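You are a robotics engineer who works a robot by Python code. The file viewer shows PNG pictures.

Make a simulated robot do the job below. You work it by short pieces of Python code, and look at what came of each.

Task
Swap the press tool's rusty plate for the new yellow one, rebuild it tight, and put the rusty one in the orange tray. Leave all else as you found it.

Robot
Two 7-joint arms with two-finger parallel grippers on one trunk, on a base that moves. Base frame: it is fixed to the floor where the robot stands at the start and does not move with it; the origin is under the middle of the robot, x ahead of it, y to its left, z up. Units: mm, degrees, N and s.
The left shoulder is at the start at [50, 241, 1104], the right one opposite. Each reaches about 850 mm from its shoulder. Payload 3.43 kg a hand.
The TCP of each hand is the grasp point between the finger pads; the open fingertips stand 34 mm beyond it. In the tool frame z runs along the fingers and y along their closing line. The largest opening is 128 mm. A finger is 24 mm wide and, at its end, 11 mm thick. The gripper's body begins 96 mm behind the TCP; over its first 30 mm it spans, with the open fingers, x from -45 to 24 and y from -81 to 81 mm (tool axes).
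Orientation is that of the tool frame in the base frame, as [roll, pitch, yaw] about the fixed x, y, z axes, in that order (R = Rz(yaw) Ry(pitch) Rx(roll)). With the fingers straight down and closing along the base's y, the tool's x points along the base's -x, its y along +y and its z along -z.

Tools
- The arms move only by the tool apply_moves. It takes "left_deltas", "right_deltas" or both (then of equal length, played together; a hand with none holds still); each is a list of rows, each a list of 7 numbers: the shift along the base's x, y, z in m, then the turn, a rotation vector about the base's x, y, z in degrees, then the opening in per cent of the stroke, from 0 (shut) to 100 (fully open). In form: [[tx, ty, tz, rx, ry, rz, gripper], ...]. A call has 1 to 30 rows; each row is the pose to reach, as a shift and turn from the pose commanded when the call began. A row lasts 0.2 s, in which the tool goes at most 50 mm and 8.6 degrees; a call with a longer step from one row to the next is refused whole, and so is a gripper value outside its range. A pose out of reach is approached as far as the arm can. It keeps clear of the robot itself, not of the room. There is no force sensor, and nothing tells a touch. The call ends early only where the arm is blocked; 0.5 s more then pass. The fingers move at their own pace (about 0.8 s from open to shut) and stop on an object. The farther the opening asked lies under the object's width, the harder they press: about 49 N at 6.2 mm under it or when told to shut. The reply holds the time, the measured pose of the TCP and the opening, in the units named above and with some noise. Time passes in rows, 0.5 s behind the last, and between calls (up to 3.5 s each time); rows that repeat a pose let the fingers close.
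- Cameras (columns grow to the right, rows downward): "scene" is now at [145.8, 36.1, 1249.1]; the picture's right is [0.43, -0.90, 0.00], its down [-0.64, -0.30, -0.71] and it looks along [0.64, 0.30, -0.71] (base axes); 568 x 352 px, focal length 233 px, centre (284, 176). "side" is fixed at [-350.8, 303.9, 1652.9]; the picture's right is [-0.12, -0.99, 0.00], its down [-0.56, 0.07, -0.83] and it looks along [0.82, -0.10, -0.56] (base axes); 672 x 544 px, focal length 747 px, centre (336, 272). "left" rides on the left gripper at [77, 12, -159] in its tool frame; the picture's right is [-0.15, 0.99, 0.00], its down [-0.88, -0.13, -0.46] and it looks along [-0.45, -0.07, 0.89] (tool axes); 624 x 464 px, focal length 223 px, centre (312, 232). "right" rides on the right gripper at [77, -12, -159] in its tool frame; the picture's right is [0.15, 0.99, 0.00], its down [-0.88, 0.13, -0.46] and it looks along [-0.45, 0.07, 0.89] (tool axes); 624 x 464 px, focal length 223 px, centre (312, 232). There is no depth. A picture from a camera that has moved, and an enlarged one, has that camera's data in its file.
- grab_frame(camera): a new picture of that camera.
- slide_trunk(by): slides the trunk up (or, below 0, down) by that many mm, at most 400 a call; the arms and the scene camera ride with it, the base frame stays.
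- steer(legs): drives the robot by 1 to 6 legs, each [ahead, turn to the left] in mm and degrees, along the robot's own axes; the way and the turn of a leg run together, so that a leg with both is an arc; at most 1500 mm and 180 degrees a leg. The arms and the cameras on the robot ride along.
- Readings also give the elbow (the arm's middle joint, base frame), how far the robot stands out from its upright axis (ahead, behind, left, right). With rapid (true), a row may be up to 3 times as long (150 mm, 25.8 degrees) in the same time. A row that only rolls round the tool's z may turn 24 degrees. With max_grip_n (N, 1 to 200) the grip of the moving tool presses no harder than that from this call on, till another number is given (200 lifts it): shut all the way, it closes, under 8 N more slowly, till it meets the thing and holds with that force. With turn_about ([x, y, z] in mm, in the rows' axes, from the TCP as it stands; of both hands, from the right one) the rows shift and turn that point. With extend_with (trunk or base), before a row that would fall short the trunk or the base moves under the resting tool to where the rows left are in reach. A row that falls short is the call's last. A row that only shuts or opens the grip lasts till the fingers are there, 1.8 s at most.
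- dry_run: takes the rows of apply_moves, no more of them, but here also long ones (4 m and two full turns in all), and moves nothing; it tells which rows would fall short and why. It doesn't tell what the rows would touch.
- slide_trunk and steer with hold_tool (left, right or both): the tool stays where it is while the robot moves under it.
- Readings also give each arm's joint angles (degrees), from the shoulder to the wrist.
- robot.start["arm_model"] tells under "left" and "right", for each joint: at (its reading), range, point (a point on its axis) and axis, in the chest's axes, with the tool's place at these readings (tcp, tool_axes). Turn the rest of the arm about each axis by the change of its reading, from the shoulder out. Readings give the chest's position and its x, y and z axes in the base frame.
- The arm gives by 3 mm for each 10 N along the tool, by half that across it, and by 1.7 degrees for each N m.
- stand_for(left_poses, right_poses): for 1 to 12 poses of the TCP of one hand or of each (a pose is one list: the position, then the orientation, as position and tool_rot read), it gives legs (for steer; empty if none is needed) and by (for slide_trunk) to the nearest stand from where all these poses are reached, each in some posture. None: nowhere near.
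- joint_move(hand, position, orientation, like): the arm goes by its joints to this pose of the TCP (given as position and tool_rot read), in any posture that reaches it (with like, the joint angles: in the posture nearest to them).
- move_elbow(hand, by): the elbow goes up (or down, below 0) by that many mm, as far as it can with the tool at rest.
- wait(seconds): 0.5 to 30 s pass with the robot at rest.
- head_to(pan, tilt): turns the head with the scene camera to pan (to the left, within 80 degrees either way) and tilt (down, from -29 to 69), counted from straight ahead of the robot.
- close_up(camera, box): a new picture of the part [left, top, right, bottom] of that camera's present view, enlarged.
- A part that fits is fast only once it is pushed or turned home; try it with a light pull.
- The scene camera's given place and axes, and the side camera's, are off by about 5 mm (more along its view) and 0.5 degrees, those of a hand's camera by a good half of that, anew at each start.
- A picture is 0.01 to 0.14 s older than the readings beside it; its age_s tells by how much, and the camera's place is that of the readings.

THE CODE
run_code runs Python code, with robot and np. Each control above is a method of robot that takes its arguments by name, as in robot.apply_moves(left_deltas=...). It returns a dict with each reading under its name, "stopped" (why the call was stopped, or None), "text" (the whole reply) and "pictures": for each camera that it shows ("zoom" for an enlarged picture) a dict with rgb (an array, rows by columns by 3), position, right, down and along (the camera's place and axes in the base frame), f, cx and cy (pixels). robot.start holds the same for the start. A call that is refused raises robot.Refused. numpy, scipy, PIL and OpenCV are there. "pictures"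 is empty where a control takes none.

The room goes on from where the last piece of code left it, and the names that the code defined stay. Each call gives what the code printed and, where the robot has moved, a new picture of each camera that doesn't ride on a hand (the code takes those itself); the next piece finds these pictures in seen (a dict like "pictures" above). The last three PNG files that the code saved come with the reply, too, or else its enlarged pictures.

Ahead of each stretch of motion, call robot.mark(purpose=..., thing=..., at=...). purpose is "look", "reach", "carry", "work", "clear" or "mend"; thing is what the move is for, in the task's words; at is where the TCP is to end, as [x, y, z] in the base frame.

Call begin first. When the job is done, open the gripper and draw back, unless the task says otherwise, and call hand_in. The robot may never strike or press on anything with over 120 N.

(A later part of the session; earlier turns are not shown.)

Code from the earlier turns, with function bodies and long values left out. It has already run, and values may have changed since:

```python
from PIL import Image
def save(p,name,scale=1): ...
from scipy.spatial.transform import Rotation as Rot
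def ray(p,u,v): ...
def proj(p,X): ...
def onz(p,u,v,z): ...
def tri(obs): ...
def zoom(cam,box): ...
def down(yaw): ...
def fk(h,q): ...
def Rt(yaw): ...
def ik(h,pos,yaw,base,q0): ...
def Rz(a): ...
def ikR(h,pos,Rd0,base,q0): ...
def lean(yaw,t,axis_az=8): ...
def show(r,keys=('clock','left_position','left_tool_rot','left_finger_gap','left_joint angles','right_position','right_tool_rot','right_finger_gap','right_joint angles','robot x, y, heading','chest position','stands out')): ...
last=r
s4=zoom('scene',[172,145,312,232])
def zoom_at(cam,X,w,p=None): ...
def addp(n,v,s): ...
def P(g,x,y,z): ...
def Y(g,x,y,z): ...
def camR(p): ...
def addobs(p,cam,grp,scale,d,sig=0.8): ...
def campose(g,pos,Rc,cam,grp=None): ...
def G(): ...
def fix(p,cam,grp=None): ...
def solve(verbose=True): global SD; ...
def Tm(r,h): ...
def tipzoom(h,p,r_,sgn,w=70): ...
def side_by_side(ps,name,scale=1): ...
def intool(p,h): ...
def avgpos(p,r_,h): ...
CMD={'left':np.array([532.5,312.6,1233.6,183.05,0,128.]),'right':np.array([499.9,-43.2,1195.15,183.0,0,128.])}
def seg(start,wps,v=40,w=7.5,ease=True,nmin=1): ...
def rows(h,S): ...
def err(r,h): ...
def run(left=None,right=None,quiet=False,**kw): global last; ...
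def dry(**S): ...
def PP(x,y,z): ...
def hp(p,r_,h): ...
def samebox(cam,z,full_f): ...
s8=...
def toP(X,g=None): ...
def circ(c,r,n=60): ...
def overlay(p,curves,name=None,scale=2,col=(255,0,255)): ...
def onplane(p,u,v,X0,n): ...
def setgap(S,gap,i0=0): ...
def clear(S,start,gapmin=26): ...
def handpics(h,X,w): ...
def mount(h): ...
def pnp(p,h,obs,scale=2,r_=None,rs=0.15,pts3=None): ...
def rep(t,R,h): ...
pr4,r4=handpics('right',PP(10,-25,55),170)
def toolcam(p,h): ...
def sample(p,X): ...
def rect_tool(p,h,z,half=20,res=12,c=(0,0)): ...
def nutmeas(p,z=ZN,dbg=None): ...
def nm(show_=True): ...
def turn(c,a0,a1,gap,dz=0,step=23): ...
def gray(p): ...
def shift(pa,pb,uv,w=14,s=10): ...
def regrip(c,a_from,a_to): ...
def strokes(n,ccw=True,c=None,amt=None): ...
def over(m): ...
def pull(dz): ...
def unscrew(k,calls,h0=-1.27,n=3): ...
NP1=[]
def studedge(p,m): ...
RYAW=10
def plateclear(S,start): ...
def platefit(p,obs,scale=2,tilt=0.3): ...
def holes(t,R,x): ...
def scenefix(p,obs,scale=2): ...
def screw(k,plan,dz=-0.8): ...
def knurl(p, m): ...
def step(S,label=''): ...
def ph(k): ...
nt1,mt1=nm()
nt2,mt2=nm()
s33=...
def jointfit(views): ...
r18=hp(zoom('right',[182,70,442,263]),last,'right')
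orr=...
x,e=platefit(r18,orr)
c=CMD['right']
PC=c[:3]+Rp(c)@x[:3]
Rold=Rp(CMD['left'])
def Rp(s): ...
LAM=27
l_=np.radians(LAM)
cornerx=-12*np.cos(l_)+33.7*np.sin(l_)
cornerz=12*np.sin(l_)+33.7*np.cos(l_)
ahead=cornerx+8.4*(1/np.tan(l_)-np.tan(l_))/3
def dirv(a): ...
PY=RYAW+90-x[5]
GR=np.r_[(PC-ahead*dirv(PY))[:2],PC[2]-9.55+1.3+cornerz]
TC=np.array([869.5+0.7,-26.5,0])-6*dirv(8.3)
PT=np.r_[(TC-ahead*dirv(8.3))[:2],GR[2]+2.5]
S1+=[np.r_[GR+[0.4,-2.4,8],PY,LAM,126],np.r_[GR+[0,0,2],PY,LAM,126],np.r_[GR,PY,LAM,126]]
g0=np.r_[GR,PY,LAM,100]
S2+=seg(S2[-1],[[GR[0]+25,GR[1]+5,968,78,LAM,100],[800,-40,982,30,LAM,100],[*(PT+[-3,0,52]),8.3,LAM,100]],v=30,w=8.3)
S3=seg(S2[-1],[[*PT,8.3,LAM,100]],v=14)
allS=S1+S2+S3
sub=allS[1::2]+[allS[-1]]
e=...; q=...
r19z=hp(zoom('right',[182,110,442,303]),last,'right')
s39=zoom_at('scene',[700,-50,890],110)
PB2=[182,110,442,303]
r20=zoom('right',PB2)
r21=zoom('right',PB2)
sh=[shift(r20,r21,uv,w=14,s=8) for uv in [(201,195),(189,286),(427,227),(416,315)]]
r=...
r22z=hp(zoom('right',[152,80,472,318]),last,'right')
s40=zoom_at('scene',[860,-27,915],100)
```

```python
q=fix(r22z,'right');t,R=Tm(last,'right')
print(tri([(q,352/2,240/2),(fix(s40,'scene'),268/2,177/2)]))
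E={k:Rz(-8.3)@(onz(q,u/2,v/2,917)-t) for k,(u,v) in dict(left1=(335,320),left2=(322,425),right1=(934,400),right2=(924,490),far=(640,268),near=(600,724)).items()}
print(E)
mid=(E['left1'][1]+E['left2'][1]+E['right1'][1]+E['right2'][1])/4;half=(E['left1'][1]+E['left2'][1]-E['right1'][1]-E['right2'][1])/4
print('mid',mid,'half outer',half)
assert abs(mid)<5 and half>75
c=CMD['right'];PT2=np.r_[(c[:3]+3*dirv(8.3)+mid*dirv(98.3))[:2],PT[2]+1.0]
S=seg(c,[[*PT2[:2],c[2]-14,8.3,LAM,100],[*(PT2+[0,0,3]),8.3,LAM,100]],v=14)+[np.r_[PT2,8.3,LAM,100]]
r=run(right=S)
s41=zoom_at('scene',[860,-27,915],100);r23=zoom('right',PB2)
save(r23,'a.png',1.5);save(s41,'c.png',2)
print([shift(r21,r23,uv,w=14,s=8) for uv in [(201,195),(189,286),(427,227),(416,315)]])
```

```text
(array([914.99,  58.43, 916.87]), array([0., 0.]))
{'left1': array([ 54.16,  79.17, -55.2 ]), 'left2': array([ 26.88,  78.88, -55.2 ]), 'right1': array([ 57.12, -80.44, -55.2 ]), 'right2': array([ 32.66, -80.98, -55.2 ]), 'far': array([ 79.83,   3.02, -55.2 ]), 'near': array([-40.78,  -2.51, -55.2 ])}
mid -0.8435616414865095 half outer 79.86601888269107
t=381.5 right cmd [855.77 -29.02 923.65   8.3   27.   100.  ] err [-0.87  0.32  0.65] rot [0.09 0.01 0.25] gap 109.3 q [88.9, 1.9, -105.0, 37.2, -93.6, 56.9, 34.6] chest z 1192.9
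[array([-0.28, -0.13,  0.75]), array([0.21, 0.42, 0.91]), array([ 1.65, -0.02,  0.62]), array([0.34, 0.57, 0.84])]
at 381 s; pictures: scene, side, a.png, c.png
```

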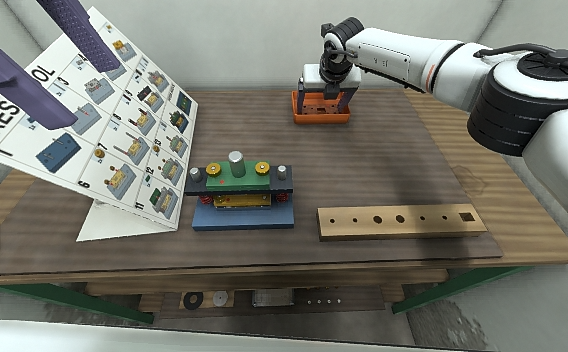

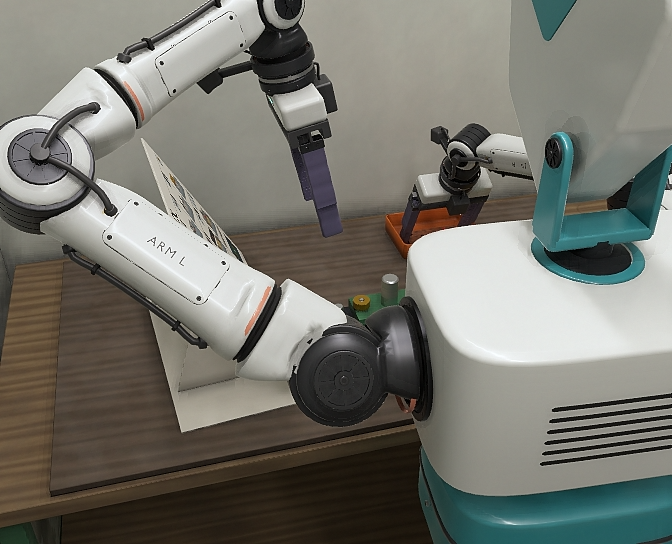

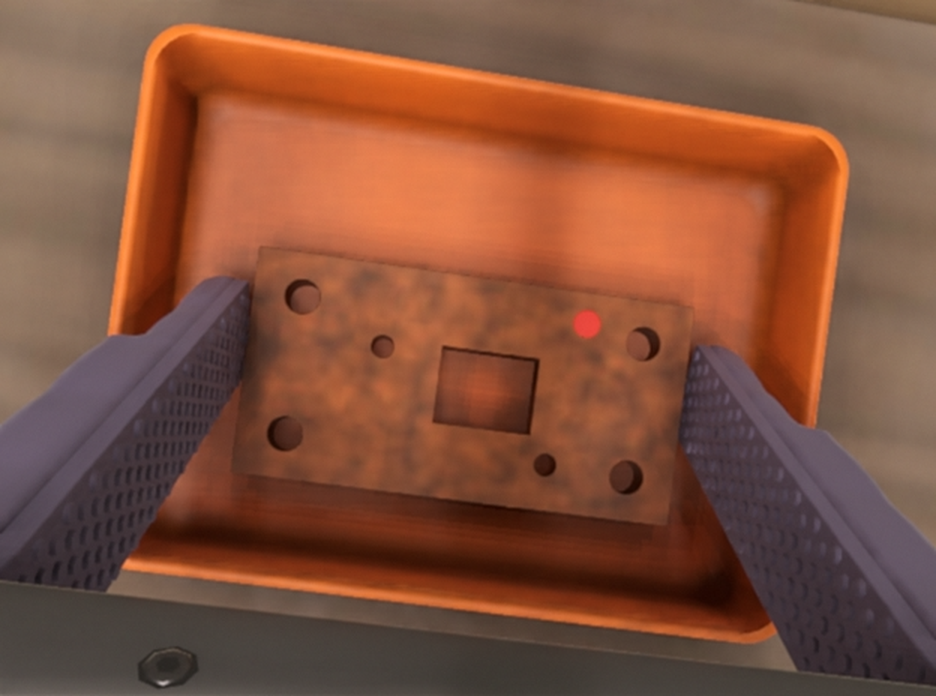

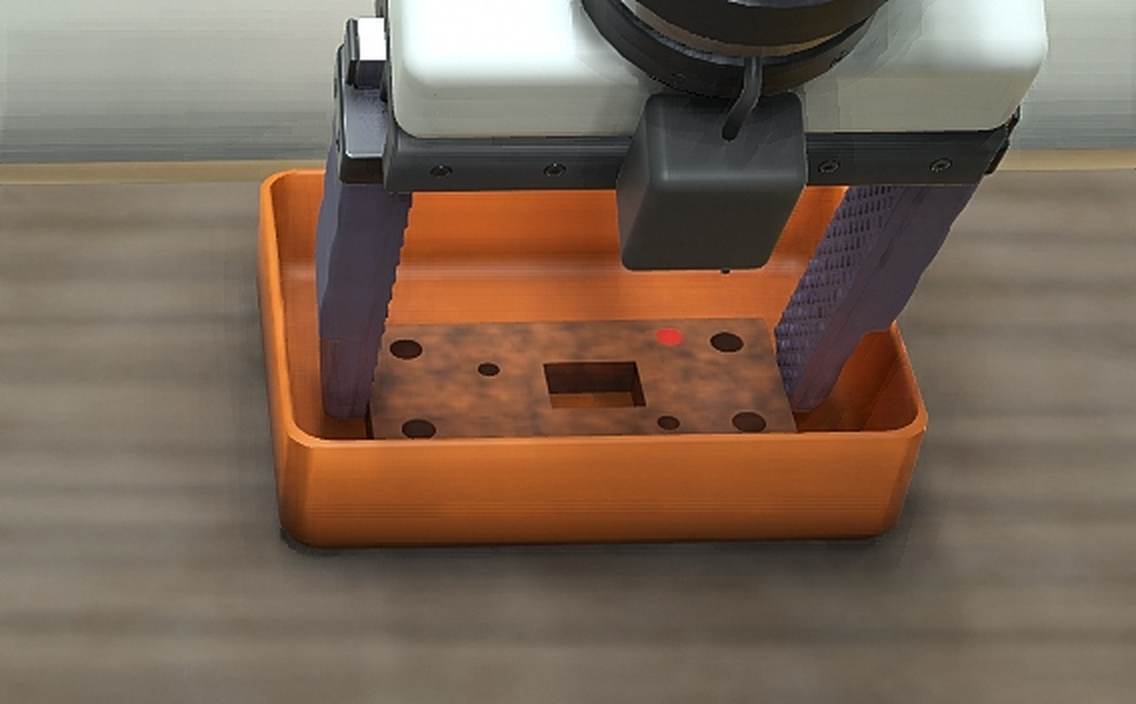

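```python
robot.mark(purpose='clear',thing='rusty plate',at=[680,-150,1100])
c=CMD['right']
r=run(right=[np.r_[c[:5],116]])
r24=zoom('right',PB2);print([shift(r23,r24,uv,w=14,s=8) for uv in [(201,195),(189,286),(427,227),(416,315)]])
c=CMD['right'];ax=-Rp(c)[:,2]
S=[np.r_[c[:3]+ax*8,8.3,LAM,116]]
S+=seg(S[-1],[np.r_[c[:3]+ax*60,8.3,LAM,116],[780,-65,1040,8.3,22,116],[680,-150,1100,8.3,10,116]],v=38)
setgap(S,128,4)
d=robot.dry_run(right_deltas=rows('right',S))['text'];print(d)
if d.startswith('every'):
    r=run(right=S)
    s42=zoom_at('scene',[860,-27,915],100);s43=zoom('scene',[172,145,312,232])
    save(s42,'a.png',1.7);save(s43,'b.png',2.4)
    full=robot.grab_frame(camera='scene')['pictures']['scene'];save(full,'c.png',2.2)
    print('tray',[shift(s40,s42,uv,w=12,s=8) for uv in [(145,268),(445,265),(136,90)]])
```

```text
t=382.4 right cmd [855.77 -29.02 923.65   8.3   27.   116.  ] err [-0.77 -0.18  0.25] rot [ 0.18  0.03 -0.21] gap 116.4 q [88.8, 1.6, -105.1, 36.6, -93.7, 57.0, 34.9] chest z 1192.8
[array([-0.1 , -0.12,  0.99]), array([-0.19,  0.16,  0.99]), array([0.31, 0.01, 0.99]), array([0.4 , 0.15, 0.99])]
every row is in reach
t=385.0 right cmd [ 680.  -150.  1100.     8.3   10.   128. ] err [-1.2 -0.4 -0.7] rot [-0.1  -0.01 -0.12] gap 128.0 q [115.3, 34.6, -101.8, 85.8, -76.8, 87.4, 44.5] chest z 1191.1
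tray [array([ 0.75, -1.96,  0.98]), array([ 1.39, -4.07,  0.9 ]), array([ 0.45, -1.9 ,  0.95])]
at 385 s; pictures: scene, side, a.png, b.png, c.png
```

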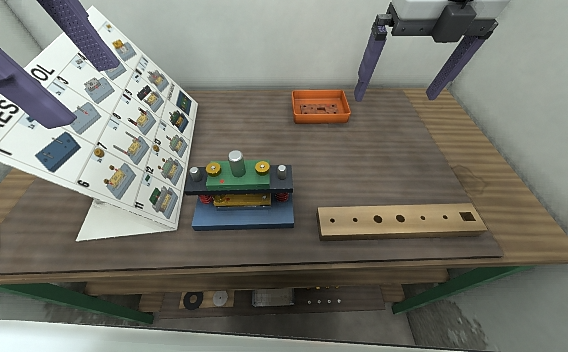

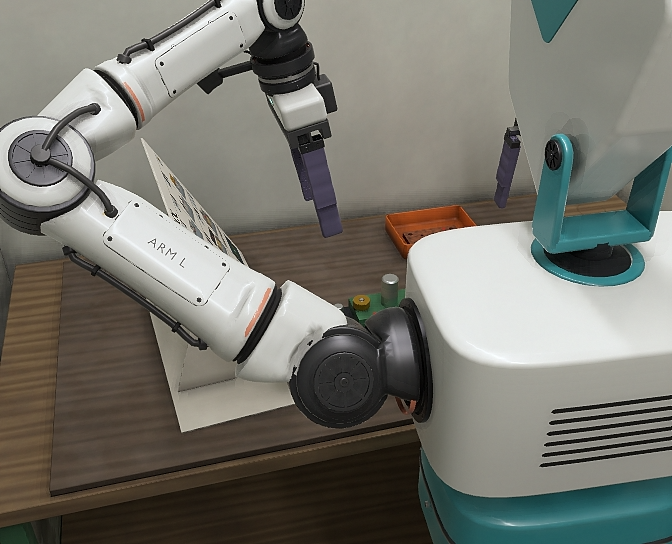

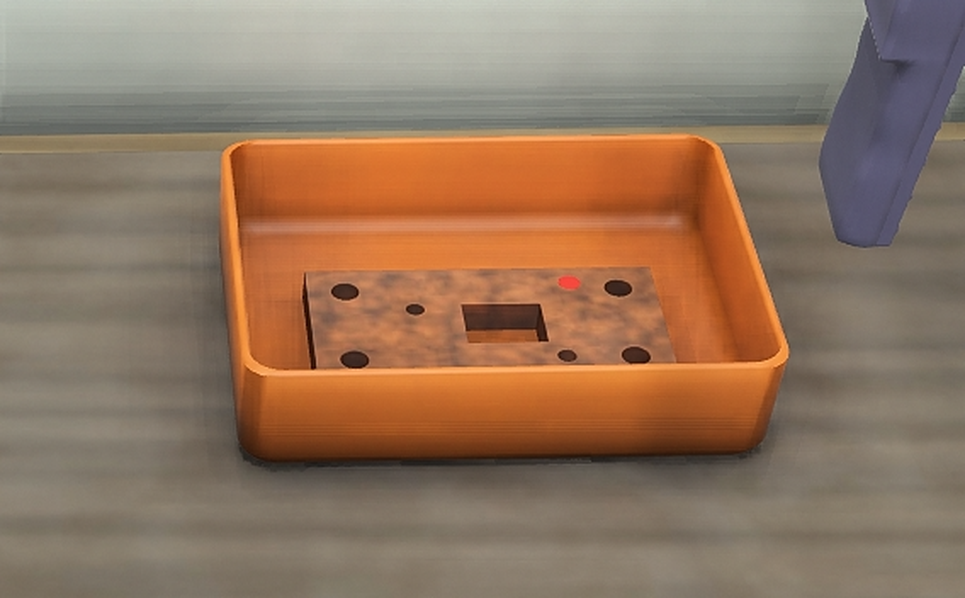

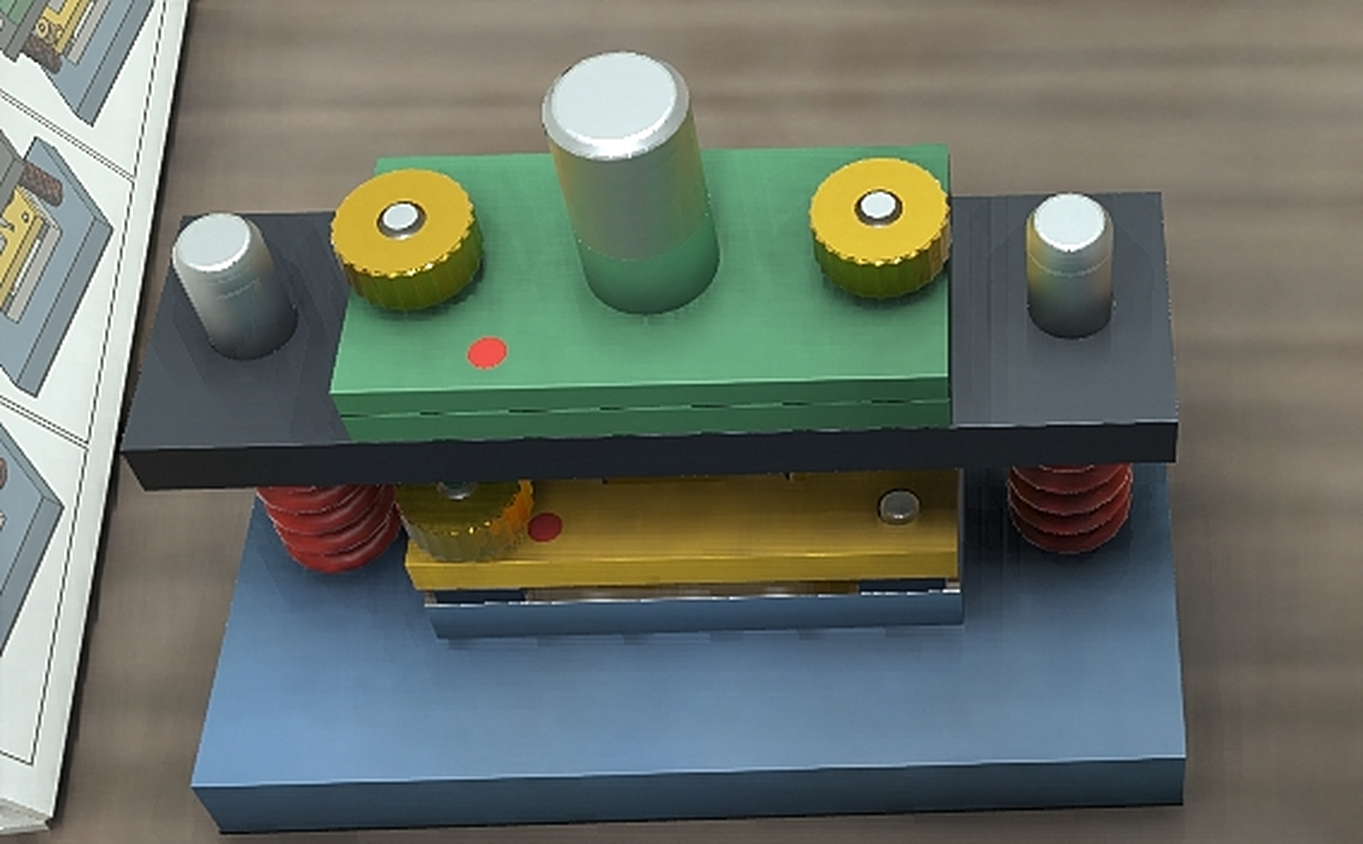

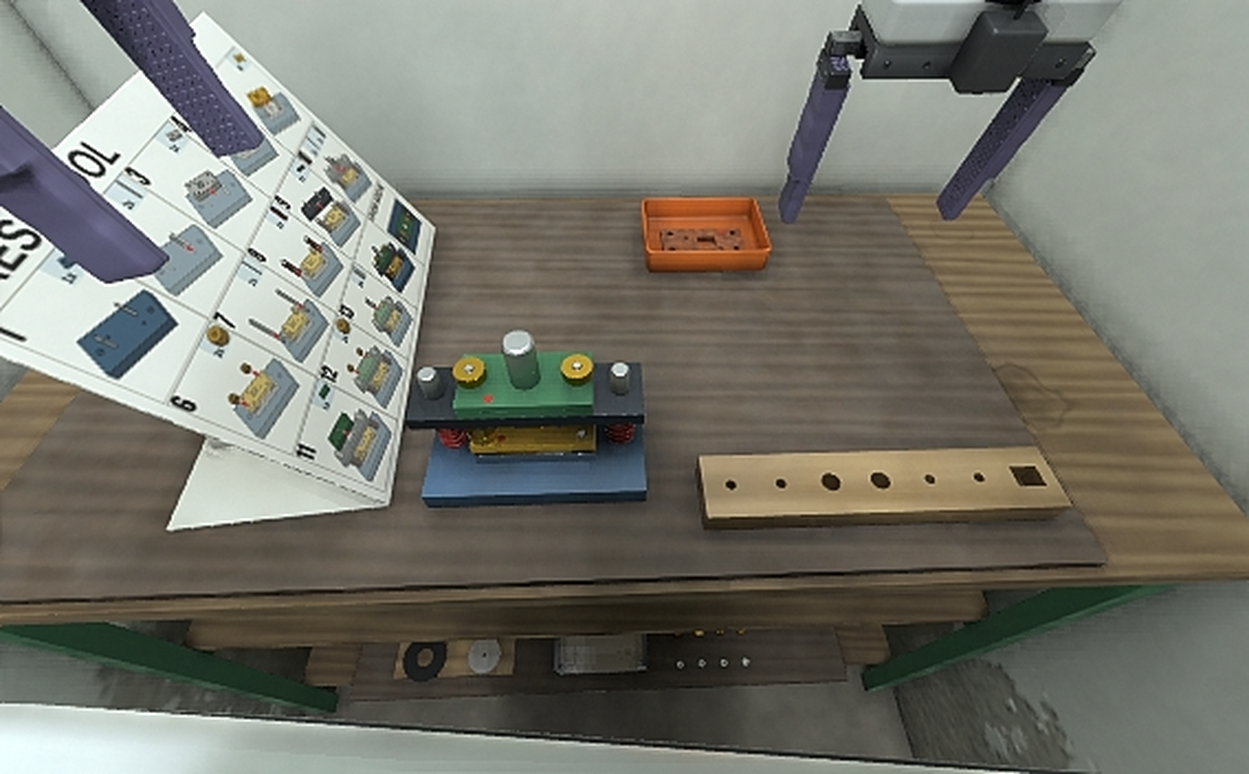

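```python
def patch(p,X,half=17,res=10):
    a=np.arange(-half*res,half*res)/res;U,V=np.meshgrid(-a,-a,indexing='ij')
    W=np.stack([U,V,0*U],-1)@Rz(8.31).T+X
    return sample(p,W)
z5=zoom('scene',[195,143,290,202])
A=fix(s4,'scene','sc1');B=fix(z5,'scene');C=fix(s33,'scene');D=fix(s8,'scene','sc3')
top=[patch(q,PP(0,y,125.1)) for q in (A,B) for y in (43,-43)]
low=[patch(q,PP(-17*s,43*s,65.1)) for q in (D,C) for s in (1,-1)]
Image.fromarray(np.vstack([np.hstack(top),np.hstack(low)])).save('a.png')
save(z5,'b.png',2)
print(last['left_finger_gap'],last['right_finger_gap'],last['left_position'],last['right_position'])
```

```text
83.8 128.0 [454.9, 235.2, 1224.6] [678.8, -150.4, 1099.3]
at 385 s; pictures: a.png, b.png
```

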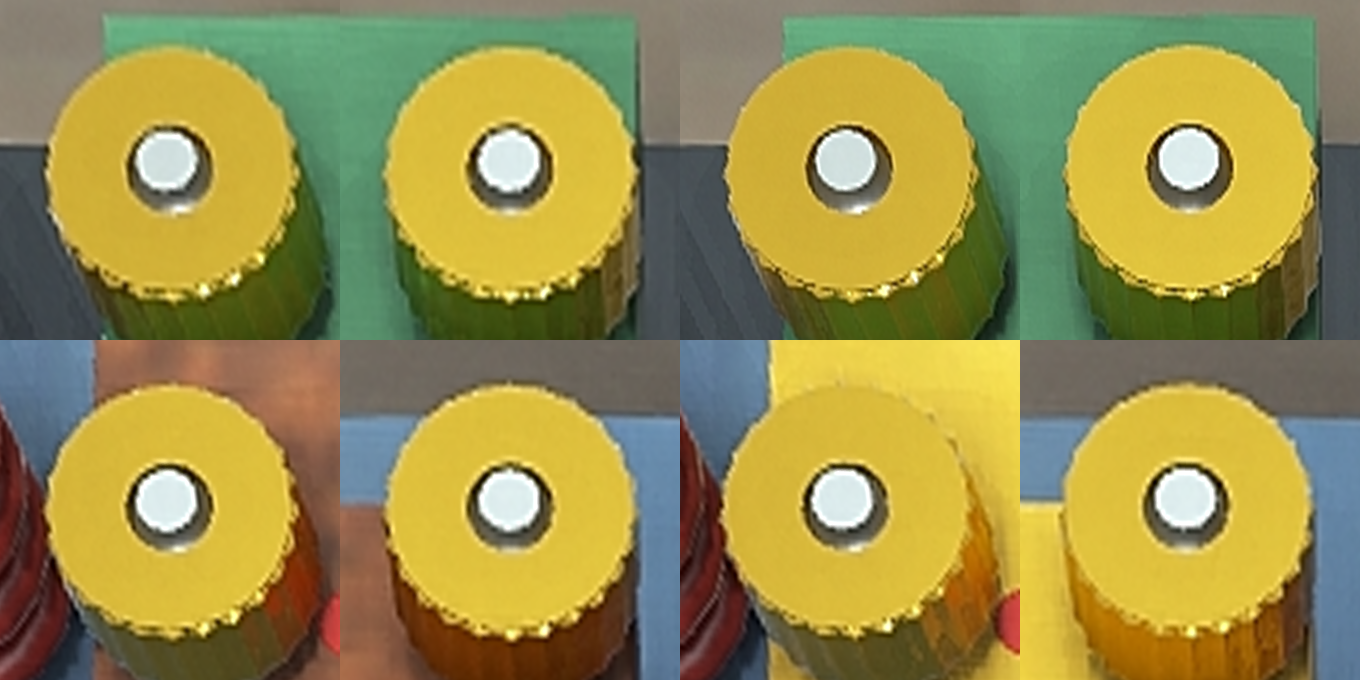

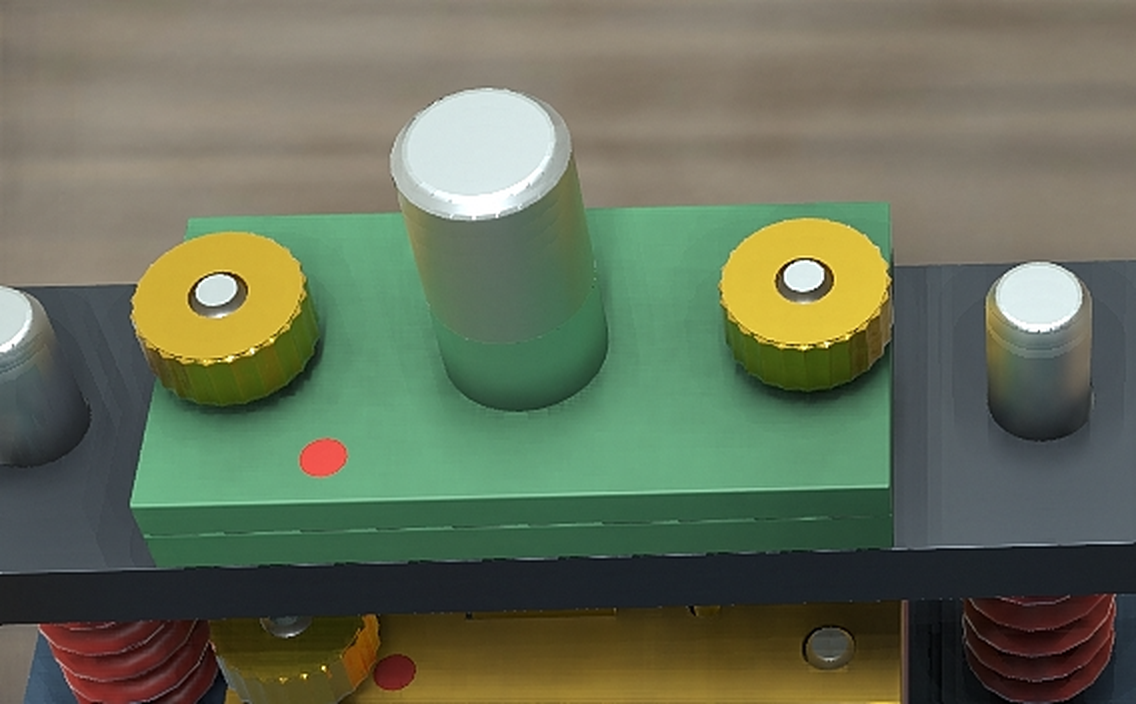

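```python
m4=nutmeas(r4)
for nm_,p,m,yaw in [('near nut before',NP1[0][1],NP1[0][2],25.1),('near nut after',nt1,mt1,79.7),('far nut before',r4,m4,27.6),('far nut after',nt2,mt2,79.7)]:
    a=ph((p,m));print(nm_,knurl(p,m),'angle mod 15: %.1f'%((a+yaw)%15),'top over stud tip %.2f'%over(m))
for tt,p,m in NP1[1:4]: print(tt,knurl(p,m))
```

```text
near nut before [(np.float64(-1.9), np.float64(7.0)), (np.float64(-1.2), np.float64(2.8))] angle mod 15: 8.4 top over stud tip -1.11
near nut after [(np.float64(5.8), np.float64(4.3)), (np.float64(6.5), np.float64(3.5))] angle mod 15: 10.8 top over stud tip -1.20
far nut before [(np.float64(-3.8), np.float64(6.7)), (np.float64(-2.5), np.float64(1.1))] angle mod 15: 9.0 top over stud tip -1.26
far nut after [(np.float64(5.3), np.float64(4.2)), (np.float64(5.5), np.float64(5.3))] angle mod 15: 10.1 top over stud tip -1.17
284.4 [(np.float64(-6.3), np.float64(7.5)), (np.float64(-5.9), np.float64(4.6))]
568.8 [(np.float64(6.8), np.float64(7.0)), (np.float64(-7.5), np.float64(5.3))]
853.1999999999999 [(np.float64(6.2), np.float64(6.4)), (np.float64(6.9), np.float64(5.0))]
at 385 s; pictures: none, as the robot has not moved
```

Request:
hand_in()

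```text
Handed in.
```

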